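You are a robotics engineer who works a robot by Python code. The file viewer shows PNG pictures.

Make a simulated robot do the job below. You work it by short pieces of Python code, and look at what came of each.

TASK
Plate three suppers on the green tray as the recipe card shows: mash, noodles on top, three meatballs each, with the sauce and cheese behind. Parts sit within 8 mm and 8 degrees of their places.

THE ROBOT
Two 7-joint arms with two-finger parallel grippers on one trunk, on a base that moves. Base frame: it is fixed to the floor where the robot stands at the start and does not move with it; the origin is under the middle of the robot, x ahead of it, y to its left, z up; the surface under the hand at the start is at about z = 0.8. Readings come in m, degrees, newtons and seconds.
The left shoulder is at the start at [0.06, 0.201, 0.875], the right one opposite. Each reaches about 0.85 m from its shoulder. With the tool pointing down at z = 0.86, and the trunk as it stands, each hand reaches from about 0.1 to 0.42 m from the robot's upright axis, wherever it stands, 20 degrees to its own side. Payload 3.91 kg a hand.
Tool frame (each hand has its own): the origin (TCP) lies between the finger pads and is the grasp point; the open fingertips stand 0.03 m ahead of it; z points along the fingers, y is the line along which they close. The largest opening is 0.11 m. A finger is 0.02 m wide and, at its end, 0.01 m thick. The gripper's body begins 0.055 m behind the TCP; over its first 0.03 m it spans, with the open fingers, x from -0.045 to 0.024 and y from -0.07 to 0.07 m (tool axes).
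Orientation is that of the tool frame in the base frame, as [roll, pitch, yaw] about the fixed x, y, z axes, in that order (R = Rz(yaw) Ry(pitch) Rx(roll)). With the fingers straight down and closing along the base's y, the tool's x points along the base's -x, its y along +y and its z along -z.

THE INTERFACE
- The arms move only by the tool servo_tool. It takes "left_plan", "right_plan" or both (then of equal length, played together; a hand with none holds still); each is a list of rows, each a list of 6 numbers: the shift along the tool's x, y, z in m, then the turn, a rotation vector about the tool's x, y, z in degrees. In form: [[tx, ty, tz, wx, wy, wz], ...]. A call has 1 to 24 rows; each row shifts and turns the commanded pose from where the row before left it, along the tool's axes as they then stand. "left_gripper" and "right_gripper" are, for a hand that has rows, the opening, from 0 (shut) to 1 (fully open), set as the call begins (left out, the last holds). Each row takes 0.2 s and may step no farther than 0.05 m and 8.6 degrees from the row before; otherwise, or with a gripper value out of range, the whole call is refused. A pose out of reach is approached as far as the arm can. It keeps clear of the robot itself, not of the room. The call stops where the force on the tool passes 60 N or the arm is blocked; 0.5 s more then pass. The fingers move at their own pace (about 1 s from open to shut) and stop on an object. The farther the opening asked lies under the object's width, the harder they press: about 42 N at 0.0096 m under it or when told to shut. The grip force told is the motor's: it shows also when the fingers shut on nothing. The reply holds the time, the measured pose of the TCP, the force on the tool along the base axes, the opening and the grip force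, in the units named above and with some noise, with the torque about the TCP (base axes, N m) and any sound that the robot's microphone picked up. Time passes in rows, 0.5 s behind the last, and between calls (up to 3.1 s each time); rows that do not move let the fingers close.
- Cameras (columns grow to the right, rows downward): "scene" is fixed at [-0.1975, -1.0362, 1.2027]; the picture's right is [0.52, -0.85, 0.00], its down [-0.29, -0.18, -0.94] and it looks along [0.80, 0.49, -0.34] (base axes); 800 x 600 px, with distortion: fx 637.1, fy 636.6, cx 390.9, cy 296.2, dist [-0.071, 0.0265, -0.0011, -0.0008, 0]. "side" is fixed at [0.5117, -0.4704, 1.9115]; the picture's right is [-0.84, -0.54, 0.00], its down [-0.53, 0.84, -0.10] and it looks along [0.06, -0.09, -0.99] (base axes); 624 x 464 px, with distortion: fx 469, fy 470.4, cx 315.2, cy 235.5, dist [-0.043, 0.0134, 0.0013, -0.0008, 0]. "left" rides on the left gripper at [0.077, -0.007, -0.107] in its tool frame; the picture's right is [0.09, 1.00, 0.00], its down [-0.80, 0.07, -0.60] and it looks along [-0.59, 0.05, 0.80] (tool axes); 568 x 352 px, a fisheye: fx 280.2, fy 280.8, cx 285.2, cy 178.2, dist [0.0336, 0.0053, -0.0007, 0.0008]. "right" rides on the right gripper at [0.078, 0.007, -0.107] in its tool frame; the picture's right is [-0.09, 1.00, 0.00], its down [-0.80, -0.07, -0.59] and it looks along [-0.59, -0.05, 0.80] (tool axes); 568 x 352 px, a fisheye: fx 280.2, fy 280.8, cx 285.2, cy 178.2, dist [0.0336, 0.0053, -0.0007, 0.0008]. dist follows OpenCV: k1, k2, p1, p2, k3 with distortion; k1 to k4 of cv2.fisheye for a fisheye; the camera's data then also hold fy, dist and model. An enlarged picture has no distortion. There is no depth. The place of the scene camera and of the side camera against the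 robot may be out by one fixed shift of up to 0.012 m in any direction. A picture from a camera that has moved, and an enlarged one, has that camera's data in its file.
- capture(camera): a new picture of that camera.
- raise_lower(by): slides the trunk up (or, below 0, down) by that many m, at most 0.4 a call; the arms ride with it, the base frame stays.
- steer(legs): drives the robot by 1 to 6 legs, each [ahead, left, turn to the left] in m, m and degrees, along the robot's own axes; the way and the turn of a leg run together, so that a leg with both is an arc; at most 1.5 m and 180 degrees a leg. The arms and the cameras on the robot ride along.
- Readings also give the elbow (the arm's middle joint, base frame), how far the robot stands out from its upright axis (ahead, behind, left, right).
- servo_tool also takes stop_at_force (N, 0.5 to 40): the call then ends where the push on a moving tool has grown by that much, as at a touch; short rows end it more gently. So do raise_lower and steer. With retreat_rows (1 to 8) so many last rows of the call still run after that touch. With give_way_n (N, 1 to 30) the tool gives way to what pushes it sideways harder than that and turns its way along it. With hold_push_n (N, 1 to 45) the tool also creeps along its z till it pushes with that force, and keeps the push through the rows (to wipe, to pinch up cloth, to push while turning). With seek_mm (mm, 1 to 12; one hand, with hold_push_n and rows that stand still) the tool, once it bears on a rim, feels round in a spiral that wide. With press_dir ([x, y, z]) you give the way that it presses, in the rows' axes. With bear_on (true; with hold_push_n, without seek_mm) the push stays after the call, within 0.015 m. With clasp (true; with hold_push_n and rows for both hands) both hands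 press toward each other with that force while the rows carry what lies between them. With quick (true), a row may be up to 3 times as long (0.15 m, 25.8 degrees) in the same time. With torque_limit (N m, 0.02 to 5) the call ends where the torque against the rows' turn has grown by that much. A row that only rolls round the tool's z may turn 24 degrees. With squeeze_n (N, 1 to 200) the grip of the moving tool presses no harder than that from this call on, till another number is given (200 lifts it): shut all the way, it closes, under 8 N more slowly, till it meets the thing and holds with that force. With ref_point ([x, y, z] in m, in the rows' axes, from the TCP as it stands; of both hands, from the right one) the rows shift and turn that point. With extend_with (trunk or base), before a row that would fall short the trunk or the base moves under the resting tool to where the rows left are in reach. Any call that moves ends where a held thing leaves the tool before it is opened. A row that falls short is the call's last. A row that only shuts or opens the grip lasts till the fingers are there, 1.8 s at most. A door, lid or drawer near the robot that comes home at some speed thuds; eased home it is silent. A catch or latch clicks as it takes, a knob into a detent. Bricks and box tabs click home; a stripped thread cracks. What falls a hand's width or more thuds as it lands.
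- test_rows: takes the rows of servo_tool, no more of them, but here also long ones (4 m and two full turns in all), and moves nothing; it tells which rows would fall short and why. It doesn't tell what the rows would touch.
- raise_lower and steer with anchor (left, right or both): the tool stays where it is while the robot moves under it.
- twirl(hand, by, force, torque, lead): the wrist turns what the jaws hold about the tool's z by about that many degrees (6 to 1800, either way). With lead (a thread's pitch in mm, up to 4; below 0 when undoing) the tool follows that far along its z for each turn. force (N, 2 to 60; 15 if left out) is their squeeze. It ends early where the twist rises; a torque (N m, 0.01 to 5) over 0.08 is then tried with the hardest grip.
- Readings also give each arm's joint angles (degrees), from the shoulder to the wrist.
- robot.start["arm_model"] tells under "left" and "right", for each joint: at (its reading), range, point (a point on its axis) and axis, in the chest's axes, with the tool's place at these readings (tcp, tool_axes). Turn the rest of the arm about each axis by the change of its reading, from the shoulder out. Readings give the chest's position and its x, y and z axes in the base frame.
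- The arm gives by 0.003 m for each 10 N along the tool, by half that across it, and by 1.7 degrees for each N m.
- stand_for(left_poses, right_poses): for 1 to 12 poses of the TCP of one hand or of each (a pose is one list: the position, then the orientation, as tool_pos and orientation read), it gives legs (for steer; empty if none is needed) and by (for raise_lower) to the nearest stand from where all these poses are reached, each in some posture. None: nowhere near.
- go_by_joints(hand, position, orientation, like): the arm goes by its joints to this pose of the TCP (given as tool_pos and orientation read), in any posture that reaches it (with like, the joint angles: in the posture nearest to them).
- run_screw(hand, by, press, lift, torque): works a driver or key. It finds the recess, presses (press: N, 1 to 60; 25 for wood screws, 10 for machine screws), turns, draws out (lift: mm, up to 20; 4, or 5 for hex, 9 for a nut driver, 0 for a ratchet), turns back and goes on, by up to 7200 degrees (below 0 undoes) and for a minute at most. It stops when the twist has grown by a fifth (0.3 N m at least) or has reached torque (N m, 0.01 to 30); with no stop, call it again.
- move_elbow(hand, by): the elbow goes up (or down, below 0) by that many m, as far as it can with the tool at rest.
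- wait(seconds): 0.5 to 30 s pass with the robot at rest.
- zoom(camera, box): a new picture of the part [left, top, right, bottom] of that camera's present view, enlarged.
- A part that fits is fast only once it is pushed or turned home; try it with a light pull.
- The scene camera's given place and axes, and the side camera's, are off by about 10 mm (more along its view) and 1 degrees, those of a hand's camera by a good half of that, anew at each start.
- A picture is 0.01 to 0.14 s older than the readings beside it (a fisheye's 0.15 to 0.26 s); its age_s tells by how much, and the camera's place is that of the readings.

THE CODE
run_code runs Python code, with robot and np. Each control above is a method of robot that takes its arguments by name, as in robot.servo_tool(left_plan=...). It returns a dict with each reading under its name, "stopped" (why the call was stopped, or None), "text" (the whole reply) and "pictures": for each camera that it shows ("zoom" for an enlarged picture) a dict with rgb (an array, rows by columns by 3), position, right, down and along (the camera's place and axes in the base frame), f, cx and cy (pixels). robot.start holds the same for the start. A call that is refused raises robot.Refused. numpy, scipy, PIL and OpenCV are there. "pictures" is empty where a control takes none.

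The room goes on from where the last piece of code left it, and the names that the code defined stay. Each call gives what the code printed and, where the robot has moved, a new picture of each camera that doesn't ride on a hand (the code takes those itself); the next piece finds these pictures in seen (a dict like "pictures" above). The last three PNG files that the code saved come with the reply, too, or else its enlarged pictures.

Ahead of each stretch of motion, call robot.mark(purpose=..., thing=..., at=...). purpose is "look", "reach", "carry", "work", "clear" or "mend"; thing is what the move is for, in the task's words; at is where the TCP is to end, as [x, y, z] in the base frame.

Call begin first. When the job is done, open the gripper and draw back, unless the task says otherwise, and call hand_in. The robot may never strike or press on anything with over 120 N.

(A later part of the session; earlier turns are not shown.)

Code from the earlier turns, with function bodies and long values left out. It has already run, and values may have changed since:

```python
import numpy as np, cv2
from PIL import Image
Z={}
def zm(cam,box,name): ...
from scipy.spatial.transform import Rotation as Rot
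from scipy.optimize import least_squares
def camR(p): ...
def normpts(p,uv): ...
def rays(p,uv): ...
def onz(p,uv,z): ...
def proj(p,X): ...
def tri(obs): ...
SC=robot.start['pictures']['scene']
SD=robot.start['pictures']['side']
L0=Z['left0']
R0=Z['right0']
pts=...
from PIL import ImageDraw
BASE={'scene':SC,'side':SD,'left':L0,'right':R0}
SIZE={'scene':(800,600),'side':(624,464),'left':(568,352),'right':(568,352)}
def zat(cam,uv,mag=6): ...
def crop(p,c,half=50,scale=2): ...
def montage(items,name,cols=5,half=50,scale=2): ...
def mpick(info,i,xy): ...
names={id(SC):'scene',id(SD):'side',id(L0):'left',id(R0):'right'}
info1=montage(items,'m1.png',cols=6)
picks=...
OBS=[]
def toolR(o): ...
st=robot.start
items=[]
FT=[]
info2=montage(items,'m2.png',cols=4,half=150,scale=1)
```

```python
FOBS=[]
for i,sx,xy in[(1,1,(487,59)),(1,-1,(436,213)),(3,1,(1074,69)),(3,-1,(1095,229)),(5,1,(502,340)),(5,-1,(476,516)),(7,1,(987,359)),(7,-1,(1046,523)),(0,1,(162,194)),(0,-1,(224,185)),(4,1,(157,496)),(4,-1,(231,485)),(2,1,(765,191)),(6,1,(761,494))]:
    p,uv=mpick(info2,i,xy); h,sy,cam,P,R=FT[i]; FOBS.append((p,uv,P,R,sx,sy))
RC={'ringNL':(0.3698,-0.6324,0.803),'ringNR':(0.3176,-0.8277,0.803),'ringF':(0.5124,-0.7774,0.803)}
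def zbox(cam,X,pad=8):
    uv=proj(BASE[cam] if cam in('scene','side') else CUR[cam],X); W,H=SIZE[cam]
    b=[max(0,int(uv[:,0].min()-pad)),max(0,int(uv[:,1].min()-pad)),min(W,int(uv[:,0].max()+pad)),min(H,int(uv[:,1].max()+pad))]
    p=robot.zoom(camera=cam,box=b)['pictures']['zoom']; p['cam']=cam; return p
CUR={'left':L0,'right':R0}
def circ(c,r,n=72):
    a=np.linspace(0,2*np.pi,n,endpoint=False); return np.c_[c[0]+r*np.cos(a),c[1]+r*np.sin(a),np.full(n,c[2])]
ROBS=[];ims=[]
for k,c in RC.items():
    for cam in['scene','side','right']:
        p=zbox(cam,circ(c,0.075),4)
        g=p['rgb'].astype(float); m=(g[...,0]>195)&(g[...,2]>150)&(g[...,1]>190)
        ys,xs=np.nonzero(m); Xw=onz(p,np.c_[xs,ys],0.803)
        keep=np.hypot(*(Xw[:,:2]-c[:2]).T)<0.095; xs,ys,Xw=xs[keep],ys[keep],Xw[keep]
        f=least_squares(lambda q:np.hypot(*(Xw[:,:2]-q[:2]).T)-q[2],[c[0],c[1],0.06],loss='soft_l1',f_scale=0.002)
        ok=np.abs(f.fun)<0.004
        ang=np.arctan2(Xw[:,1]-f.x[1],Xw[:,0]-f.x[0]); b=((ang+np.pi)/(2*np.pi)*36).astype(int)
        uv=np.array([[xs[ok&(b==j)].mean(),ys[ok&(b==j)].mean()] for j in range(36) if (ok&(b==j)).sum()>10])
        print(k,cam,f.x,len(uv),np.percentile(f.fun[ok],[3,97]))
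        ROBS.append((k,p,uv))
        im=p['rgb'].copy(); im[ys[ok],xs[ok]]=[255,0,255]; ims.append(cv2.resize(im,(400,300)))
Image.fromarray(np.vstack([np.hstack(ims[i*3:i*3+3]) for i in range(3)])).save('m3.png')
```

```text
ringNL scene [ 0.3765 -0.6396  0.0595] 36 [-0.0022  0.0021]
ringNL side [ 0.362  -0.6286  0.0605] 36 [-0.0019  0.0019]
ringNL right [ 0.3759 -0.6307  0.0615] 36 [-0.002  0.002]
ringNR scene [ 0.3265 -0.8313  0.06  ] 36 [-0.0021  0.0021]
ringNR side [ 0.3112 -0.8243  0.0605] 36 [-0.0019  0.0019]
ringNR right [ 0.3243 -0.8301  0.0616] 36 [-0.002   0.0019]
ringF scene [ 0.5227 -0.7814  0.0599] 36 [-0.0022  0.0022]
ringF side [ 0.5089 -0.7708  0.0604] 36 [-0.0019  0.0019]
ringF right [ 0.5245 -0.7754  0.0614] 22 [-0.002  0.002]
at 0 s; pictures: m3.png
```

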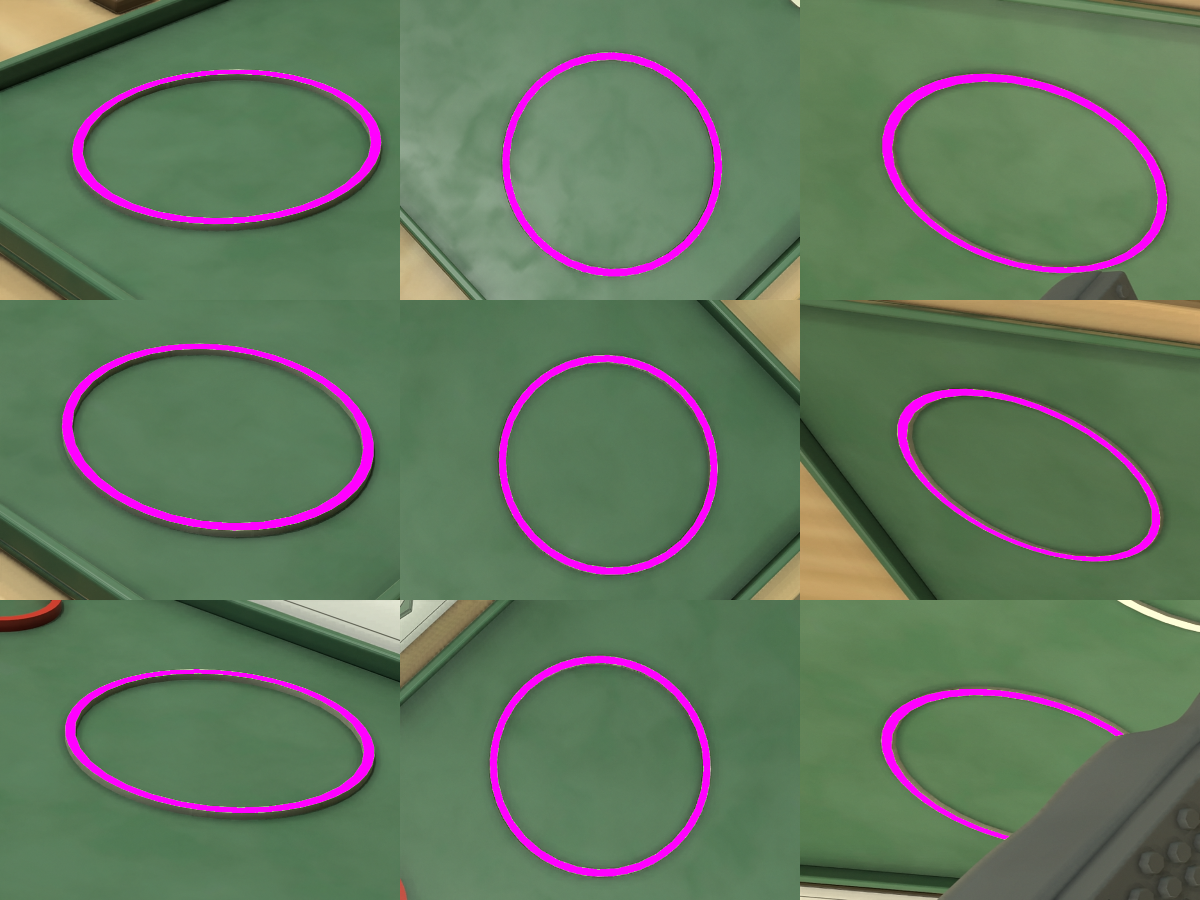

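```python
CAMS=['scene','side','left','right']
CORR={c:np.zeros(6) for c in CAMS}
def fix(p,corr=None,cam=None):
    c=(CORR if corr is None else corr)[cam or p['cam']]
    R=camR(p); q=dict(p)
    q['position']=np.array(p['position'])+R.T@c[:3]
    Rn=Rot.from_rotvec(c[3:]).as_matrix()@R
    q['right'],q['down'],q['along']=Rn; return q
for c in CAMS: BASE[c]['cam']=c
def solve():
    keys=sorted({o[0] for o in OBS})
    X0=np.array([tri([(fix(p),uv) for k,p,uv in OBS if k==kk])[0] for kk in keys])
    rk=list(RC)
    x0=np.r_[np.concatenate([CORR[c] for c in CAMS]),X0.ravel(),np.array([RC[k][:2] for k in rk]).ravel(),0.803,0.0605,0.01,0.0555,0.03]
    def res(x,verbose=False):
        corr={c:x[6*i:6*i+6] for i,c in enumerate(CAMS)}
        X=x[24:24+3*len(keys)].reshape(-1,3); rc=x[24+3*len(keys):-5].reshape(-1,2); rz,rr,fx,fy,fz=x[-5:]
        out=[]
        for c in CAMS:
            s=(0.012,0.015) if c in('scene','side') else (0.004,0.008)
            out+= [corr[c][:3]/s[0],corr[c][3:]/s[1]]
        for k,p,uv in OBS:
            q=fix(p,corr); Xk=X[keys.index(k)]; d=np.linalg.norm(Xk-q['position'])
            e=(proj(q,Xk)[0]-uv)/p['f']*d; out.append(e/0.0005)
            if verbose: print(k,p['cam'],np.round(e*1000,2))
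        for k,p,uv in ROBS:
            q=fix(p,corr); W=onz(q,uv,rz); e=np.hypot(*(W[:,:2]-rc[rk.index(k)]).T)-rr; out.append(e/0.001)
            if verbose: print(k,p['cam'],np.round(e.std()*1000,2),np.round(e.mean()*1000,2))
        for p,uv,P,R,sx,sy in FOBS:
            q=fix(p,corr); Xk=P+R@[sx*fx,sy*fy,fz]; d=np.linalg.norm(Xk-q['position'])
            e=(proj(q,Xk)[0]-uv)/p['f']*d; out.append(e/0.0005)
            if verbose: print('finger',p['cam'],np.round(e*1000,2))
        out.append([(fx-0.01)/0.0005,(fy-0.0555)/0.0007,(fz-0.03)/0.0005])
        for grp in LEVEL:
            zz=np.array([X[keys.index(k)][2] for k in keys if k.startswith(grp)]); out.append((zz-zz.mean())/0.0004)
        return np.concatenate(out)
    f=least_squares(res,x0,x_scale=0.001,loss='soft_l1',f_scale=2)
    res(f.x,True)
    for i,c in enumerate(CAMS): CORR[c]=f.x[6*i:6*i+6]; print(c,CORR[c][:3]*1000,np.degrees(CORR[c][3:]))
    LM=dict(zip(keys,f.x[24:24+3*len(keys)].reshape(-1,3)))
    rc=f.x[24+3*len(keys):-5].reshape(-1,2)
    for k,c in zip(rk,rc): LM[k]=np.r_[c,f.x[-5]]
    print(f.x[-5:]); 
    cov=np.linalg.inv(f.jac.T@f.jac); print('sd',np.sqrt(np.diag(cov))[24:30]*1000)
    for k,v in LM.items(): print(k,v)
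    return LM
LEVEL=['tray','board']
LM=solve()
```

```text
tip scene [-0.07  0.21]
tip side [ 0.13 -0.12]
tip right [ 0.27 -0.2 ]
tip left [-0.09  0.24]
boardNL scene [-0.09 -0.31]
boardNL side [ 0.16 -0.04]
boardNL left [0.01 0.11]
boardNR scene [0.06 0.19]
boardNR side [-0.   -0.11]
boardNR left [ 0.13 -0.28]
boardNR right [0.01 0.39]
trayNL scene [-0.19 -0.15]
trayNL side [0.68 0.36]
trayNL right [-0.09  0.81]
trayNR scene [-0.08  0.46]
trayNR side [1.17 0.97]
trayNR right [0.   0.77]
trayFR scene [-0.43  0.3 ]
trayFR side [ 0.04 -0.49]
trayFL scene [-0.25  0.23]
trayFL side [-0.06 -0.26]
ringNL scene 0.1 -0.0
ringNL side 0.1 0.03
ringNL right 0.19 -0.0
ringNR scene 0.06 0.03
ringNR side 0.21 0.04
ringNR right 0.2 -0.03
ringF scene 0.08 -0.02
ringF side 0.13 0.03
ringF right 0.09 -0.12
finger left [-0.05 -0.16]
finger left [ 0.01 -0.14]
finger left [-0.08  0.14]
finger left [-0.    0.13]
finger right [0.11 0.05]
finger right [0.06 0.21]
finger right [-0.1  -0.14]
finger right [0.01 0.07]
finger scene [ 0.52 -0.04]
finger scene [-0.16  0.25]
finger scene [-0.36 -0.16]
finger scene [ 0.17 -0.29]
finger scene [-0.21  0.54]
finger scene [ 0.02 -0.06]
scene [-4.1699 -3.3527  9.2876] [-0.2921  0.6227 -0.3807]
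side [-5.8701  4.5717 10.5308] [-0.4818  0.2677 -0.3822]
left [-2.501   1.2365 -4.751 ] [-0.0642  0.0491 -0.7421]
right [-0.1912 -0.4118  9.0021] [ 0.1844  0.0536 -0.3122]
[0.8089 0.0595 0.0095 0.0553 0.03  ]
sd [1.0493 0.7533 1.3421 0.8178 0.881  1.3848]
boardNL [ 0.5672 -0.1027  0.8073]
boardNR [ 0.46   -0.5041  0.8077]
tip [ 0.5134 -0.4475  0.9379]
trayFL [ 0.673  -0.5926  0.8167]
trayFR [ 0.5671 -0.9907  0.8167]
trayNL [ 0.3031 -0.494   0.8163]
trayNR [ 0.1966 -0.8918  0.8167]
ringNL [ 0.3765 -0.6238  0.8089]
ringNR [ 0.3254 -0.8161  0.8089]
ringF [ 0.5201 -0.765   0.8089]
at 0 s; pictures: none, as the robot has not moved
```

```python
# table frame
ev=(LM['trayNL']-LM['trayNR']+LM['trayFL']-LM['trayFR']); ev[2]=0; ev/=np.linalg.norm(ev)
eu=np.array([ev[1],-ev[0],0]); ez=np.array([0,0,1.])
TH=np.degrees(np.arctan2(eu[1],eu[0])); print('heading',TH)
def UV(X): X=np.array(X); return np.stack([X@eu,X@ev,X[...,2]],-1)
def XY(u,v,z): return u*eu+v*ev+z*ez
for k,v in LM.items(): print(k,UV(v))
def ortho(p,c,half,z,res=0.0004):
    # picture resampled on plane z; up = +u, left = +v
    n=int(2*half/res); a=(np.arange(n)-(n-1)/2)*res
    V,U=np.meshgrid(c[1]-a,c[0]-a)
    X=U[...,None]*eu+V[...,None]*ev+z*ez
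    uv=proj(fix(p),X.reshape(-1,3)).reshape(n,n,2).astype(np.float32)
    return cv2.remap(p['rgb'],uv[...,0],uv[...,1],cv2.INTER_CUBIC)
im=ortho(SD,(0.7,-0.35),0.65,0.807,0.0013)
im=Image.fromarray(im); d=ImageDraw.Draw(im)
for u in np.arange(0.1,1.35,0.1):
    y=499.5-(u-0.7)/0.0013; d.line([0,y,1000,y],fill=(0,0,255)); d.text((2,y),f'{u:.1f}',fill=(255,0,255))
for v in np.arange(-0.9,0.3,0.1):
    x=499.5-(v+0.35)/0.0013; d.line([x,0,x,1000],fill=(0,0,255)); d.text((x,2),f'{v:.1f}',fill=(255,0,255))
im.save('o1.png')
```

```text
heading -14.941040262447629
boardNL [0.5745 0.0471 0.8073]
boardNR [ 0.5744 -0.3685  0.8077]
tip [ 0.6114 -0.3     0.9379]
trayFL [ 0.803  -0.3991  0.8167]
trayFR [ 0.8033 -0.811   0.8167]
trayNL [ 0.4202 -0.3992  0.8163]
trayNR [ 0.4199 -0.811   0.8167]
ringNL [ 0.5246 -0.5056  0.8089]
ringNR [ 0.5248 -0.7047  0.8089]
ringF [ 0.6997 -0.605   0.8089]
at 0 s; pictures: o1.png
```

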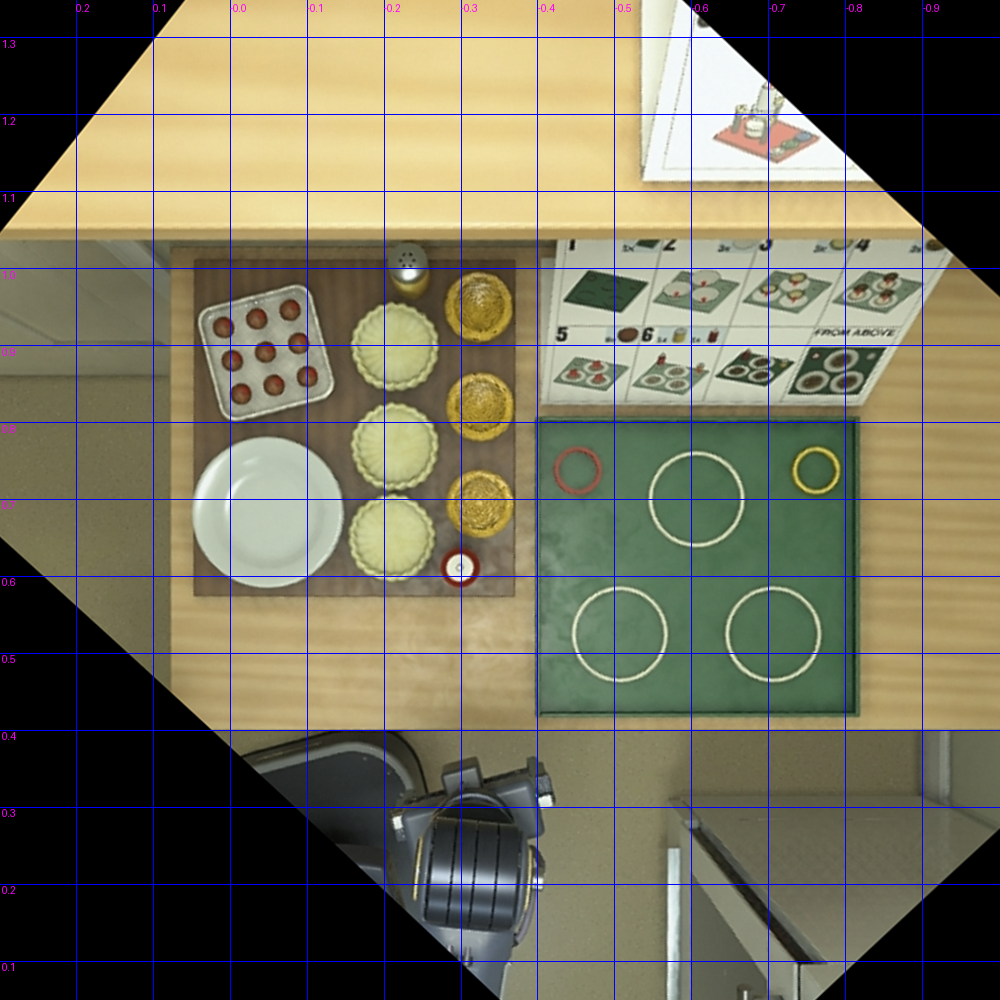

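```python
def zz(cam,box,name):
    p=robot.zoom(camera=cam,box=box)['pictures']['zoom']; p['cam']=cam; Z[name]=p
    Image.fromarray(p['rgb']).save(name+'.png'); return p
p=zz('side',[280,230,624,464],'s4')
p=zz('scene',[330,0,800,200],'c5')
p=zz('scene',[0,300,400,600],'c6')
def onu(p,uv,u):
    q=fix(p); d=rays(q,uv); t=(u-q['position']@eu)/(d@eu); return UV(q['position']+d*t[:,None])
print(onu(SC,[(408,17),(408,0),(350,0),(799,0)],1.03))
print(UV(fix(SD)['position']),UV(fix(SC)['position']))
```

```text
[[ 1.03   -0.0745  1.3118]
 [ 1.03   -0.0747  1.3431]
 [ 1.03    0.1032  1.3578]
 [ 1.03   -0.7718  1.2927]]
[ 0.6171 -0.3159  1.9006] [ 0.0801 -1.0421  1.2027]
at 0 s; pictures: s4.png, c5.png, c6.png
```

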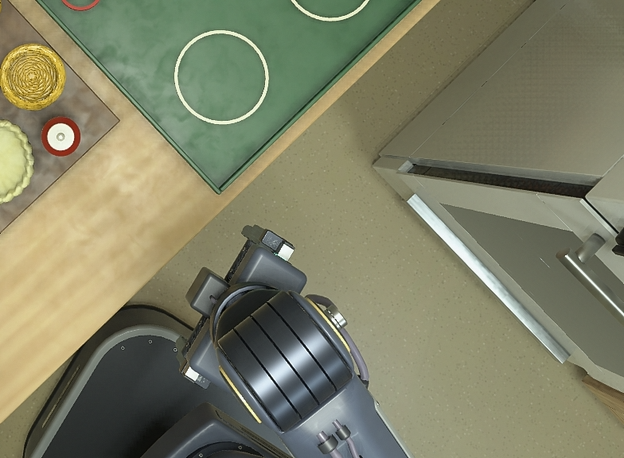

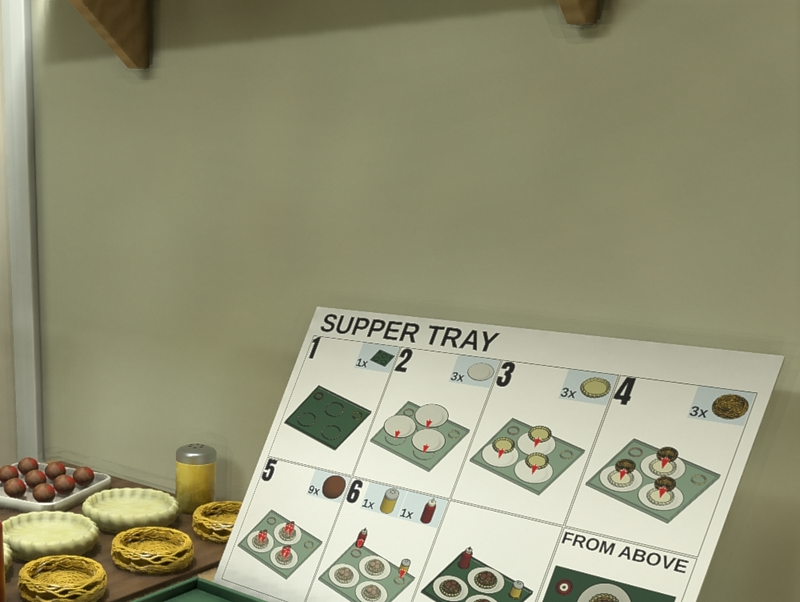

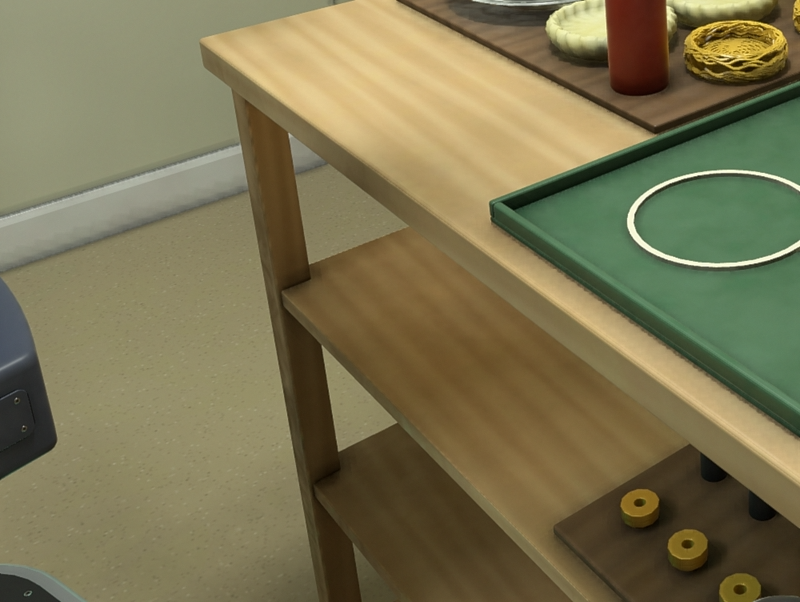

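```python
Z['r2']['cam']='right';Z['r1']['cam']='right'
p=zz('right',[230,0,420,60],'r3')
print({k:v for k,v in p.items() if k!='rgb'})
s4=fix(Z['s4'])
for z in(0.15,0.2,0.25,0.3):
    print(z,'side',onz(s4,[(25,445),(80,345),(110,320),(135,310),(165,313),(192,330),(123,348),(149,342)],z)[:,:2].round(3).tolist())
    print(z,'right',onz(fix(Z['r2']),[(203,0),(215,28),(240,40),(330,33),(400,20),(428,0),(249,14),(391,6)],z)[:,:2].round(3).tolist())
print('oven floor corner',UV(onz(s4,[(374,165),(440,85)],0.0)))
print('oven top',UV(onz(s4,[(584,199),(624,157),(562,257),(624,318),(600,238)],0.8)))
print(onu(Z['c6'],[(283,291),(314,487),(203,42)],0.42))
```

```text
{'position': array([ 0.2334, -0.4021,  1.2297]), 'right': array([ 0.0857,  0.9963, -0.0008]), 'down': array([ 0.8011, -0.0684,  0.5946]), 'along': array([ 0.5923, -0.0516, -0.8041]), 'f': 689.5, 'cx': 156.6, 'cy': 709.3, 'age_s': 0.241, 'cam': 'right'}
0.15 side [[0.246, 0.123], [0.256, -0.1], [0.23, -0.174], [0.197, -0.218], [0.142, -0.246], [0.078, -0.246], [0.179, -0.141], [0.14, -0.18]]
0.15 right [[0.163, -0.234], [0.212, -0.207], [0.237, -0.151], [0.243, 0.044], [0.234, 0.189], [0.206, 0.237], [0.195, -0.135], [0.209, 0.162]]
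0.2 side [[0.254, 0.106], [0.263, -0.11], [0.238, -0.183], [0.206, -0.225], [0.153, -0.252], [0.091, -0.253], [0.188, -0.151], [0.151, -0.188]]
0.2 right [[0.167, -0.242], [0.213, -0.216], [0.237, -0.163], [0.243, 0.023], [0.234, 0.161], [0.207, 0.207], [0.197, -0.148], [0.21, 0.136]]
0.25 side [[0.262, 0.09], [0.27, -0.121], [0.246, -0.191], [0.215, -0.232], [0.164, -0.258], [0.103, -0.259], [0.198, -0.16], [0.162, -0.196]]
0.25 right [[0.17, -0.25], [0.214, -0.225], [0.237, -0.174], [0.242, 0.002], [0.234, 0.134], [0.209, 0.177], [0.199, -0.16], [0.212, 0.11]]
0.3 side [[0.269, 0.073], [0.278, -0.131], [0.254, -0.199], [0.224, -0.239], [0.174, -0.264], [0.116, -0.265], [0.207, -0.169], [0.172, -0.204]]
0.3 right [[0.174, -0.258], [0.215, -0.234], [0.237, -0.186], [0.242, -0.019], [0.235, 0.106], [0.21, 0.147], [0.201, -0.173], [0.213, 0.083]]
oven floor corner [[ 0.079  -0.7595  0.    ]
 [ 0.1037 -0.9975 -0.    ]]
oven top [[ 0.0897 -0.741   0.8   ]
 [ 0.0913 -0.8186  0.8   ]
 [ 0.0586 -0.6665  0.8   ]
 [-0.0474 -0.6689  0.8   ]
 [ 0.0418 -0.7199  0.8   ]]
[[0.42   0.0331 0.5474]
 [0.42   0.0382 0.3122]
 [0.42   0.1438 0.7727]]
at 0 s; pictures: r3.png
```

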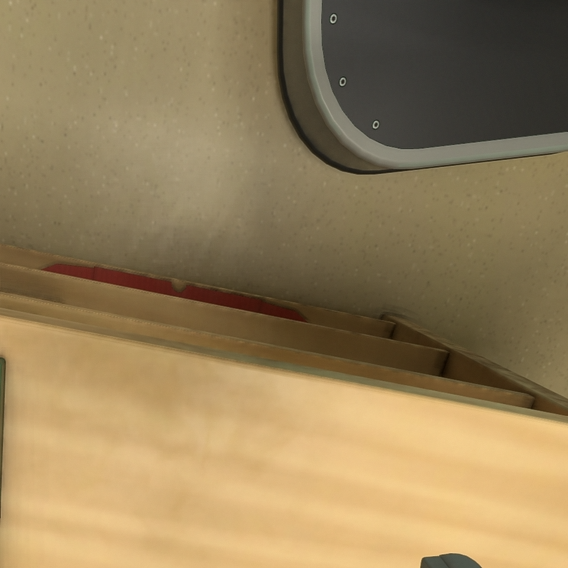

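```python
APP={'plate':(0.68,-0.052,0.097,0.838),'mash1':(0.65,-0.212,0.056,0.825),'mash2':(0.766,-0.215,0.056,0.825),'mash3':(0.893,-0.215,0.056,0.825),
'nest1':(0.692,-0.325,0.045,0.828),'nest2':(0.816,-0.325,0.045,0.828),'nest3':(0.943,-0.323,0.045,0.828),'cheese':(0.985,-0.235,0.025,0.88),'bottle':(0.611,-0.3,0.025,0.9),
'balls':(0.885,-0.048,0.09,0.825),'red':(0.736,-0.451,0.03,0.81),'yellow':(0.736,-0.761,0.03,0.81)}
TOP={}
ims=[]
for k,(u,v,r,z) in APP.items():
    p=zbox('side',circ(XY(u,v,z),r+0.012),6); TOP[k]=p
    im=ortho(p,(u,v),r+0.012,z,(r+0.012)/150)
    ims.append(cv2.resize(im,(300,300)))
Image.fromarray(np.vstack([np.hstack(ims[i*4:i*4+4]) for i in range(3)])).save('o2.png')
p=zz('scene',[330,285,460,350],'c7')
p=zz('scene',[400,235,490,310],'c8')
```

```text
at 0 s; pictures: o2.png, c7.png, c8.png
```

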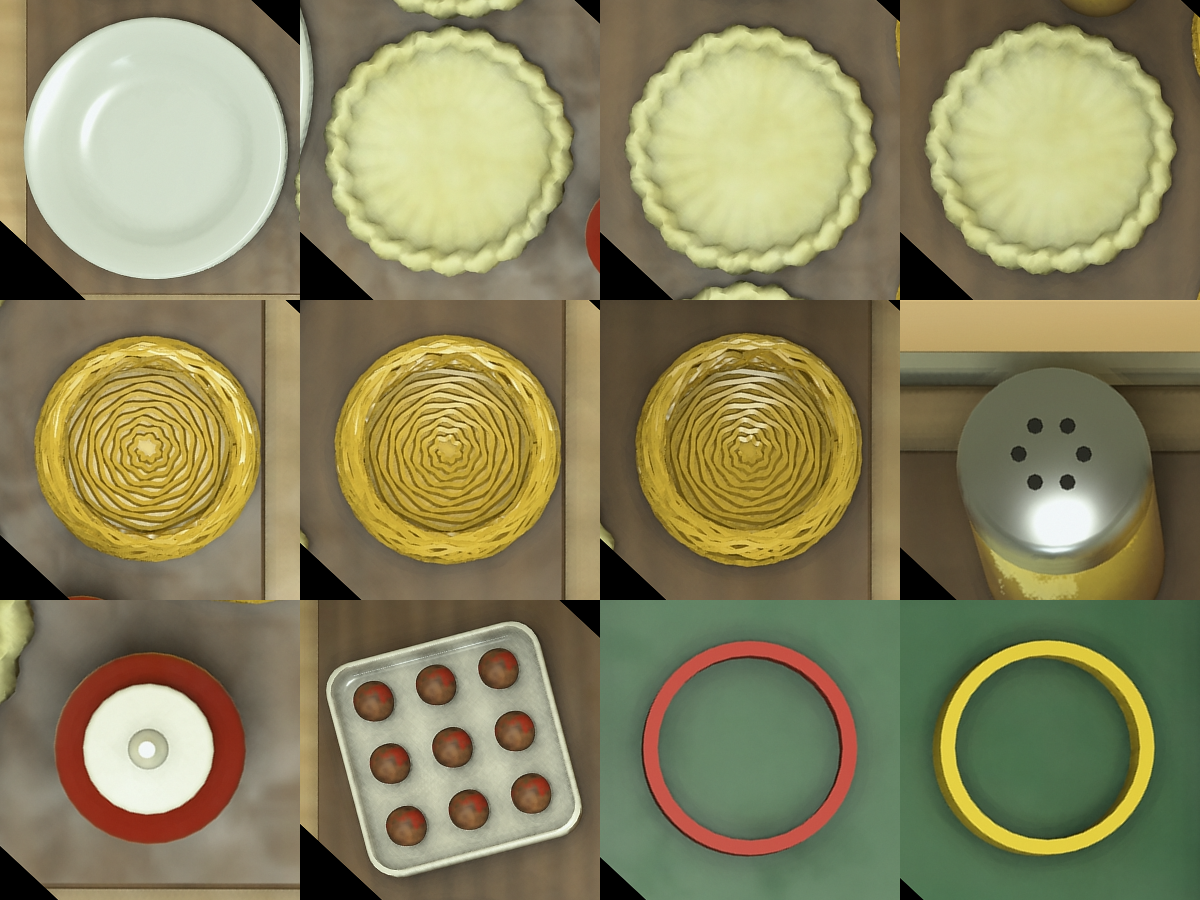

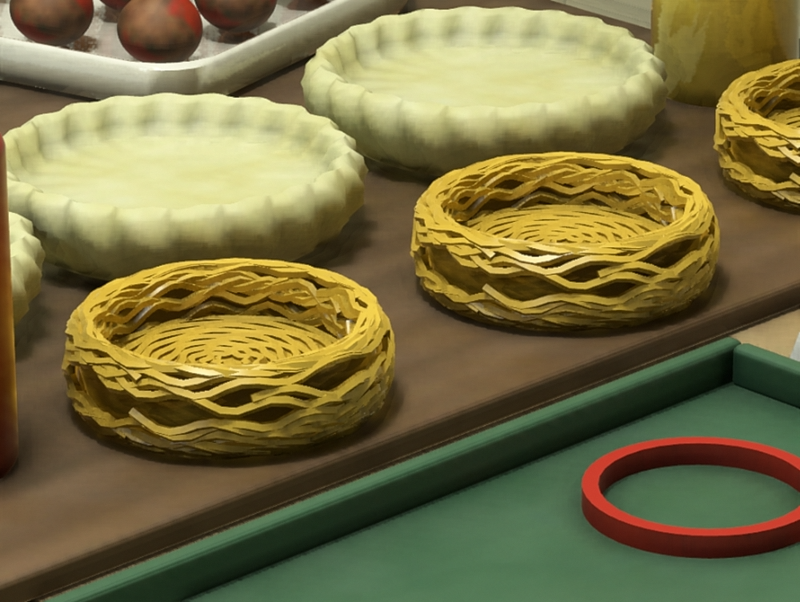

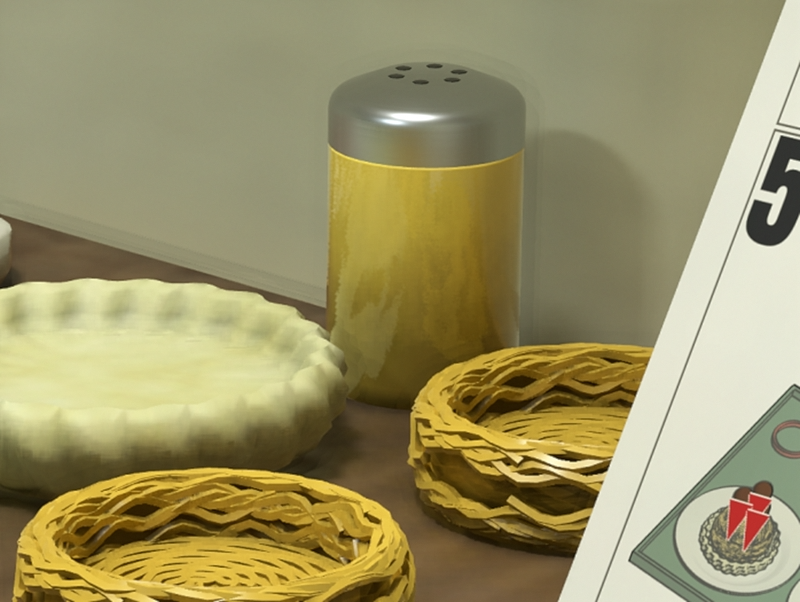

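```python
def fitcircle(P):
    A=np.c_[2*P[:,0],2*P[:,1],np.ones(len(P))]; s=np.linalg.lstsq(A,(P[:,:2]**2).sum(1),rcond=None)[0]
    f=least_squares(lambda q:np.hypot(*(P[:,:2]-q[:2]).T)-q[2],[s[0],s[1],np.sqrt(s[2]+s[0]**2+s[1]**2)],loss='cauchy',f_scale=0.0008)
    return f.x,f.fun
def samp(p,X,img=None):
    uv=proj(fix(p),X.reshape(-1,3)).reshape(X.shape[:-1]+(2,)).astype(np.float32)
    return cv2.remap((p['rgb'] if img is None else img).astype(np.float32),uv[...,0],uv[...,1],cv2.INTER_LINEAR),uv
def edgefit(p,c,r0,r1,z,fn,n=120,sign=-1,angs=None):
    a=np.linspace(0,2*np.pi,n,endpoint=False) if angs is None else np.radians(angs); rr=np.arange(r0,r1,0.0001)
    U=c[0]+np.cos(a)[:,None]*rr; V=c[1]+np.sin(a)[:,None]*rr
    X=U[...,None]*eu+V[...,None]*ev+z*ez
    S,uv=samp(p,X); g=fn(S); g=cv2.GaussianBlur(g,(9,1),2); d=np.gradient(g,axis=1)*sign
    j=d[:,3:-3].argmax(1)+3; i=np.arange(len(a)); P=np.c_[U[i,j],V[i,j]]
    q,e=fitcircle(P); return q,e,uv[i,j]
lum=lambda S:S.mean(-1); blue=lambda S:S[...,2]; yel=lambda S:S[...,1]-S[...,2]; grn=lambda S:S[...,1]; red=lambda S:S[...,0]
q,e,_=edgefit(TOP['plate'],(0.681,-0.0564),0.088,0.102,0.838,lum); print('plate',q,e.std())
for k in['mash1','mash2','mash3']:
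    q,e,_=edgefit(TOP[k],APP[k],0.048,0.061,0.823,grn); print(k,q,e.std())
for k in['nest1','nest2','nest3']:
    q,e,_=edgefit(TOP[k],APP[k],0.038,0.05,0.822,yel); print(k,q,e.std())
q,e,_=edgefit(TOP['bottle'],APP['bottle'],0.02,0.028,0.90,lambda S:S[...,0]-S[...,1]); print('bottle',q,e.std())
q,e,_=edgefit(TOP['red'],APP['red'],0.022,0.028,0.812,red,sign=1); print('red in',q,e.std())
q,e,_=edgefit(TOP['red'],APP['red'],0.027,0.034,0.812,red); print('red out',q,e.std())
q,e,_=edgefit(TOP['yellow'],APP['yellow'],0.022,0.028,0.812,red,sign=1); print('yel in',q,e.std())
q,e,_=edgefit(TOP['yellow'],APP['yellow'],0.027,0.034,0.812,red); print('yel out',q,e.std())
def opx(k,x,y):
    u,v,r,z=APP[k]; s=(r+0.012)/150; X=XY(u-(y-149.5)*s,v-(x-149.5)*s,z); return TOP[k],proj(fix(TOP[k]),X)[0]
def T(*o):
    X,e=tri([(fix(p),uv) for p,uv in o]); return UV(X),[float(i) for i in e]
for n in['c1','c2','c3']: Z[n]['cam']='scene'
print('cheese holes',T(opx('cheese',151,154),(Z['c8'],(427.5,74))))
bs=[(73,101),(136,85),(198,68),(90,163),(152,147),(215,131),(106,226),(168,209),(231,193)]
bc=[(176,166),(265,132),(385,152),(84,205),(298,188),(424,211),(207,227),(334,249),(509,174)]
for i,b in enumerate(bs):
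    best=sorted([(T(opx('balls',*b),(Z['c3'],c)),c) for c in bc],key=lambda t:abs(t[0][0][2]-0.823)*1000+t[0][1][0])[0]
    print(i,best)
```

```text
plate [ 0.6811 -0.0561  0.0955] 0.00042776242732712414
mash1 [ 0.6493 -0.2107  0.0556] 0.0009946036397534756
mash2 [ 0.766  -0.2149  0.0558] 0.0011077551098378287
mash3 [ 0.8936 -0.2152  0.0561] 0.0012865166353724048
nest1 [ 0.6928 -0.3241  0.0432] 0.00039610652376253347
nest2 [ 0.8172 -0.3242  0.0435] 0.00021458936860245414
nest3 [ 0.9449 -0.3226  0.0439] 0.0006638558464215409
bottle [ 0.6114 -0.3     0.0234] 5.526468406840855e-05
red in [ 0.7363 -0.4508  0.0258] 5.316604187325931e-05
red out [ 0.7363 -0.4508  0.0298] 4.2400385898355555e-05
yel in [ 0.7365 -0.7595  0.0258] 4.8614142820944814e-05
yel out [ 0.7365 -0.7595  0.0299] 4.1861900817174446e-05
cheese holes (array([ 0.9812, -0.2358,  0.8871]), [0.1, 0.1])
0 ((array([0.9176, 0.0037, 0.8263]), [0.0, 0.0]), (265, 132))
1 ((array([ 0.9283, -0.0392,  0.8266]), [0.1, 0.1]), (385, 152))
2 ((array([ 0.9398, -0.0811,  0.8262]), [0.3, 0.3]), (509, 174))
3 ((array([ 0.8751, -0.0079,  0.8268]), [0.3, 0.3]), (176, 166))
4 ((array([ 0.8861, -0.05  ,  0.8267]), [0.2, 0.2]), (298, 188))
5 ((array([ 0.897 , -0.0927,  0.8266]), [0.2, 0.2]), (424, 211))
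6 ((array([ 0.8328, -0.0188,  0.8262]), [0.1, 0.1]), (84, 205))
7 ((array([ 0.8442, -0.0608,  0.8263]), [0.1, 0.1]), (207, 227))
8 ((array([ 0.8547, -0.1036,  0.827 ]), [0.3, 0.3]), (334, 249))
at 0 s; pictures: none, as the robot has not moved
```

```python
def hz(p,uv,c,r,near=True):
    # height at which the pixel's ray meets the upright cylinder (centre c in u,v; radius r)
    q=fix(p); d=UV(rays(q,uv)[0]); o=UV(q['position']); a=d[:2]@d[:2]; w=o[:2]-c[:2]; b=2*w@d[:2]; cc=w@w-r*r
    D=max(b*b-4*a*cc,0); t=(-b+(-1 if near else 1)*np.sqrt(D))/(2*a); return round(float(o[2]+t*d[2]),4)
def overlay(p,circles,name,scale=1):
    im=Image.fromarray(p['rgb']); im=im.resize((im.width*scale,im.height*scale),Image.BICUBIC); d=ImageDraw.Draw(im)
    for (u,v,z,r,col) in circles:
        for x,y in (proj(fix(p),circ(XY(u,v,z),r,90))+0.5)*scale-0.5: d.ellipse([x-0.7,y-0.7,x+0.7,y+0.7],fill=col)
    im.save(name)
PC=np.array([0.6811,-0.0561])
c1=Z['c1']
# column profile through the near rim in c2
col=Z['c2']['rgb'][370:540,690:710].mean(1)
for y in range(0,170,3): print(y+370,col[y].round(),hz(Z['c2'],(700,y+370),PC,0.095))
print('far edge',hz(c1,(400,141),PC,0.094,False), 'left silhouette',hz(Z['c2'],(174,262),PC,0.095))
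overlay(Z['c2'],[(*PC,0.8385,0.095,'red'),(*PC,0.8325,0.095,'blue'),(*PC,0.8265,0.095,'magenta'),(*PC,0.8075,0.055,'yellow')],'ov1.png')
overlay(Z['c7'],[(0.6928,-0.3241,0.8075,0.04,'red'),(0.6928,-0.3241,0.831,0.037,'blue'),(0.6928,-0.3241,0.815,0.002,'blue'),(0.766,-0.2149,0.8275,0.051,'blue'),(0.766,-0.2149,0.8075,0.047,'red'),(0.766,-0.2149,0.8175,0.044,'magenta'),(0.7363,-0.4508,0.812,0.0298,'blue'),(0.7363,-0.4508,0.806,0.0298,'white')],'ov2.png')
```

```text
370 [235. 242. 227.] 0.8481
373 [235. 242. 227.] 0.8476
376 [235. 241. 226.] 0.8471
379 [235. 241. 226.] 0.8467
382 [235. 241. 227.] 0.8462
385 [235. 242. 227.] 0.8458
388 [235. 241. 227.] 0.8453
391 [239. 245. 231.] 0.8449
394 [235. 242. 228.] 0.8444
397 [234. 241. 228.] 0.844
400 [243. 249. 239.] 0.8435
403 [242. 248. 238.] 0.843
406 [222. 229. 214.] 0.8426
409 [214. 222. 206.] 0.8421
412 [143. 144. 122.] 0.8417
415 [105. 104.  80.] 0.8412
418 [90. 91. 74.] 0.8407
421 [150. 154. 138.] 0.8403
424 [165. 172. 156.] 0.8398
427 [176. 184. 168.] 0.8394
430 [89. 94. 84.] 0.8389
433 [74. 78. 69.] 0.8385
436 [128. 134. 121.] 0.838
439 [166. 173. 159.] 0.8375
442 [200. 208. 194.] 0.8371
445 [191. 199. 185.] 0.8366
448 [192. 200. 185.] 0.8362
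451 [130. 133. 115.] 0.8357
454 [90. 89. 71.] 0.8352
457 [81. 82. 67.] 0.8348
460 [143. 147. 131.] 0.8343
463 [168. 175. 159.] 0.8339
466 [172. 179. 164.] 0.8334
469 [81. 86. 76.] 0.8329
472 [76. 80. 72.] 0.8325
475 [120. 126. 113.] 0.832
478 [168. 175. 163.] 0.8316
481 [194. 201. 188.] 0.8311
484 [190. 197. 183.] 0.8306
487 [198. 205. 191.] 0.8302
490 [112. 110.  91.] 0.8297
493 [75. 67. 44.] 0.8293
496 [71. 62. 40.] 0.8288
499 [68. 57. 36.] 0.8283
502 [54. 45. 27.] 0.8279
505 [48. 40. 23.] 0.8274
508 [46. 38. 22.] 0.8269
511 [36. 29. 16.] 0.8265
514 [24. 18.  8.] 0.826
517 [30. 24. 11.] 0.8256
520 [44. 37. 22.] 0.8251
523 [37. 33. 24.] 0.8246
526 [32. 29. 21.] 0.8242
529 [42. 38. 29.] 0.8237
532 [51. 46. 37.] 0.8233
535 [60. 56. 45.] 0.8228
538 [64. 60. 49.] 0.8223
far edge 0.8433 left silhouette 0.845
at 0 s; pictures: ov1.png, ov2.png
```

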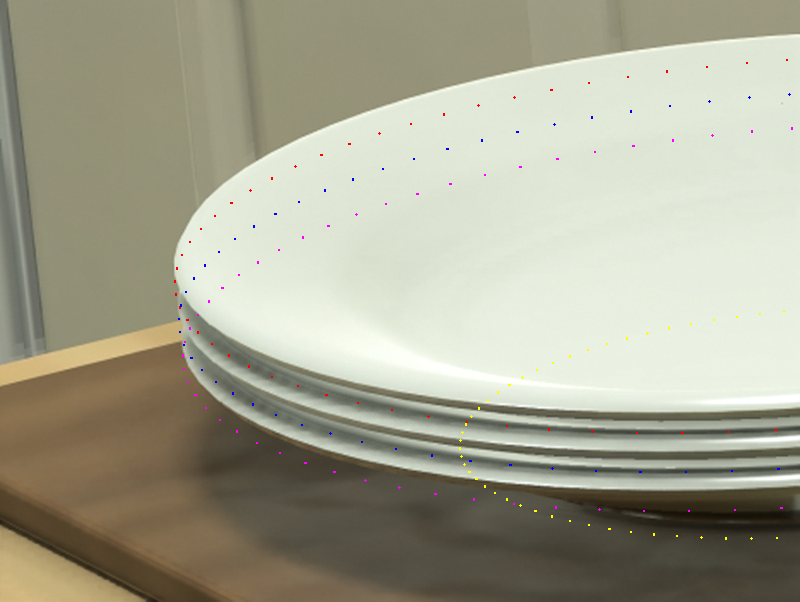

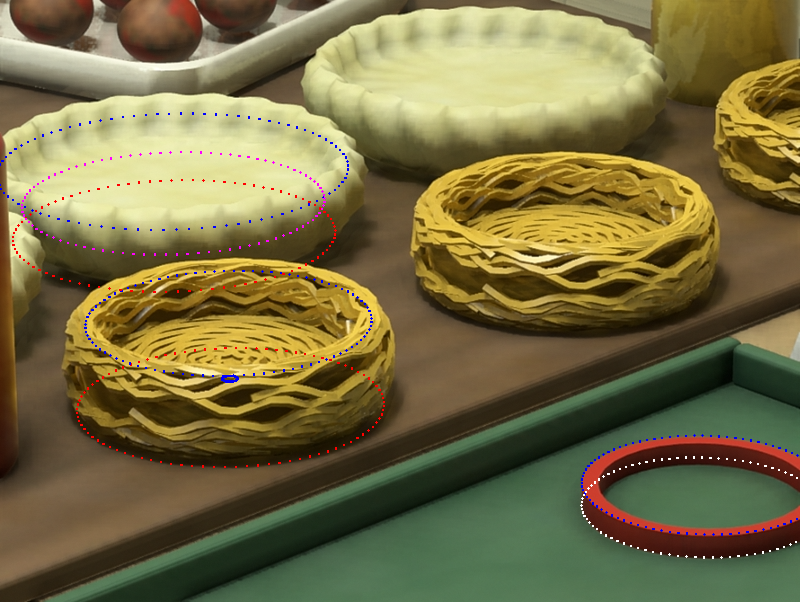

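```python
AM=robot.start['arm_model']
def fk(h,q,full=False):
    m=AM[h]; R=np.eye(3); t=np.zeros(3); pts=[];axs=[]
    for i in range(7):
        a=np.array(m['axis'][i]); a=a/np.linalg.norm(a); p=np.array(m['point'][i])
        pts.append(R@p+t); axs.append(R@a)
        Ri=Rot.from_rotvec(a*np.radians(q[i]-m['at'][i])).as_matrix()
        t=R@(p-Ri@p)+t; R=R@Ri
    P=R@np.array(m['tcp'])+t; Rt=R@np.array(m['tool_axes']).T
    return (P,Rt,np.array(pts),np.array(axs)) if full else (P,Rt)
def Rz(d): return Rot.from_euler('z',d,degrees=True).as_matrix()
def ik(h,P,R,q0,margin=3,it=150):
    rg=np.array(AM[h]['range']); lo=rg[:,0]+margin; hi=rg[:,1]-margin; q=np.clip(np.array(q0,float),lo,hi)
    for _ in range(it):
        p,r,pts,axs=fk(h,q,True); e=np.r_[P-p,0.3*Rot.from_matrix(R@r.T).as_rotvec()]
        if np.linalg.norm(e)<2e-4: break
        J=np.vstack([np.cross(axs,p-pts).T,0.3*axs.T]); w=np.ones(7)
        for k in range(3):
            Jw=J*w; dq=np.degrees(w*(Jw.T@np.linalg.solve(Jw@Jw.T+4e-4*np.eye(6),e)))
            bad=((q+dq>hi)&(q>=hi-1e-6))|((q+dq<lo)&(q<=lo+1e-6))
            if not bad.any(): break
            w[bad]=0
        dq*=min(1,15/max(1e-9,np.abs(dq).max())); q=np.clip(q+dq,lo,hi)
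    return q,np.linalg.norm(e),pts
RT=np.c_[eu,ev,ez]   # table -> base
def toolT(yaw,tilt=0,taz=0):
    # table-frame tool: down, camera side (+x) toward azimuth yaw; fingers leaned by tilt toward azimuth taz
    x=np.array([np.cos(np.radians(yaw)),np.sin(np.radians(yaw)),0]); z=np.array([0,0,-1.]); R=np.c_[x,np.cross(z,x),z]
    d=np.array([np.cos(np.radians(taz)),np.sin(np.radians(taz)),0])
    return Rot.from_rotvec(np.cross(z,d)*np.radians(tilt)).as_matrix()@R
def ikT(h,stand,P,R,q0=None):
    u,v,hd,zc=stand; Rc=Rz(hd); c=np.array([u,v,zc])
    q,e,pts=ik(h,Rc.T@(np.array(P)-c),Rc.T@R,AM[h]['at'] if q0 is None else q0)
    return q,e,pts@Rc.T+c
np.set_printoptions(precision=3)
print('two hands')
for zc in(1.0,1.07,1.13):
  for nm,c,v0 in[('stack',(0.681,-0.057),-0.1),('stack',(0.681,-0.057),-0.2),('F',(0.70,-0.605),-0.35),('NR',(0.525,-0.705),-0.35),('NL',(0.525,-0.505),-0.35)]:
    o=[]
    for h,s in(('left',1),('right',-1)):
        q,e,pts=ikT(h,(0.125,v0,0,zc),(c[0],c[1]+s*0.088,0.87),toolT(90*s,6,90*s))
        o.append(f'{h} {q.round()} e={e*1000:.0f} elbow {pts[3]}')
    print(zc,nm,v0,*o)
```

```text
two hands
1.0 stack -0.1 left [-10.  50.   4.  76. -32.  64. -60.] e=0 elbow [0.436 0.135 1.222] right [ -3.  61.  35.  70. -55.  78. -42.] e=0 elbow [ 0.478 -0.345  1.16 ]
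1.0 stack -0.2 left [ -1.  44.   2.  79. -31.  62. -71.] e=0 elbow [0.42  0.082 1.229] right [-14.  71.  38.  56. -57.  84. -37.] e=0 elbow [ 0.494 -0.367  1.131]
1.0 F -0.35 left [-37.  93.   7.   5. -27.  98. -52.] e=2 elbow [ 0.453 -0.345  1.051] right [ 23.  47.  24.  69. -47.  71. -78.] e=0 elbow [ 0.412 -0.72   1.183]
1.0 NR -0.35 left [-51.  79.  11.  44. -26.  81. -25.] e=0 elbow [ 0.393 -0.366  1.151] right [ 37.  22.  11. 101. -36.  51. -95.] e=0 elbow [ 0.285 -0.729  1.269]
1.0 NL -0.35 left [-36.  51.   8.  91. -30.  60. -28.] e=0 elbow [ 0.397 -0.217  1.253] right [ 19.  25.  25. 115. -47.  54. -54.] e=0 elbow [ 0.32  -0.7    1.271]
1.07 stack -0.1 left [ -8.  56.   3.  78. -34.  56. -58.] e=0 elbow [0.461 0.128 1.261] right [ -2.  66.  31.  72. -58.  71. -40.] e=0 elbow [ 0.493 -0.339  1.201]
1.07 stack -0.2 left [  1.  51.   1.  80. -34.  54. -69.] e=0 elbow [0.447 0.08  1.268] right [-12.  76.  34.  58. -59.  77. -35.] e=0 elbow [ 0.504 -0.362  1.17 ]
1.07 F -0.35 left [-35.  97.   7.  10. -28.  89. -50.] e=0 elbow [ 0.459 -0.341  1.099] right [ 24.  53.  21.  71. -49.  63. -76.] e=0 elbow [ 0.431 -0.724  1.223]
1.07 NR -0.35 left [-49.  84.  11.  46. -27.  74. -24.] e=0 elbow [ 0.403 -0.376  1.19 ] right [ 37.  31.   8. 103. -42.  41. -90.] e=0 elbow [ 0.321 -0.748  1.308]
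1.07 NL -0.35 left [-35.  59.   6.  93. -33.  51. -25.] e=0 elbow [ 0.421 -0.241  1.292] right [ 18.  35.  19. 117. -57.  45. -45.] e=0 elbow [ 0.368 -0.702  1.31 ]
1.13 stack -0.1 left [ -7.  63.   1.  77. -37.  50. -56.] e=0 elbow [0.482 0.122 1.287] right [ -1.  72.  28.  71. -60.  65. -38.] e=0 elbow [ 0.506 -0.33   1.229]
1.13 stack -0.2 left [  3.  58.  -0.  79. -37.  47. -67.] e=0 elbow [0.47  0.078 1.293] right [-11.  82.  32.  57. -61.  71. -35.] e=0 elbow [ 0.512 -0.354  1.198]
1.13 F -0.35 left [-34. 104.   7.   5. -29.  86. -51.] e=0 elbow [ 0.456 -0.347  1.114] right [ 25.  60.  19.  70. -52.  57. -74.] e=0 elbow [ 0.448 -0.724  1.25 ]
1.13 NR -0.35 left [-48.  90.  10.  45. -29.  69. -24.] e=0 elbow [ 0.409 -0.385  1.215] right [ 37.  39.   5. 102. -48.  34. -84.] e=0 elbow [ 0.353 -0.761  1.334]
1.13 NL -0.35 left [-34.  66.   4.  92. -36.  44. -23.] e=0 elbow [ 0.44  -0.263  1.318] right [ 16.  44.  12. 116. -67.  37. -37.] e=0 elbow [ 0.409 -0.696  1.336]
at 0 s; pictures: none, as the robot has not moved
```

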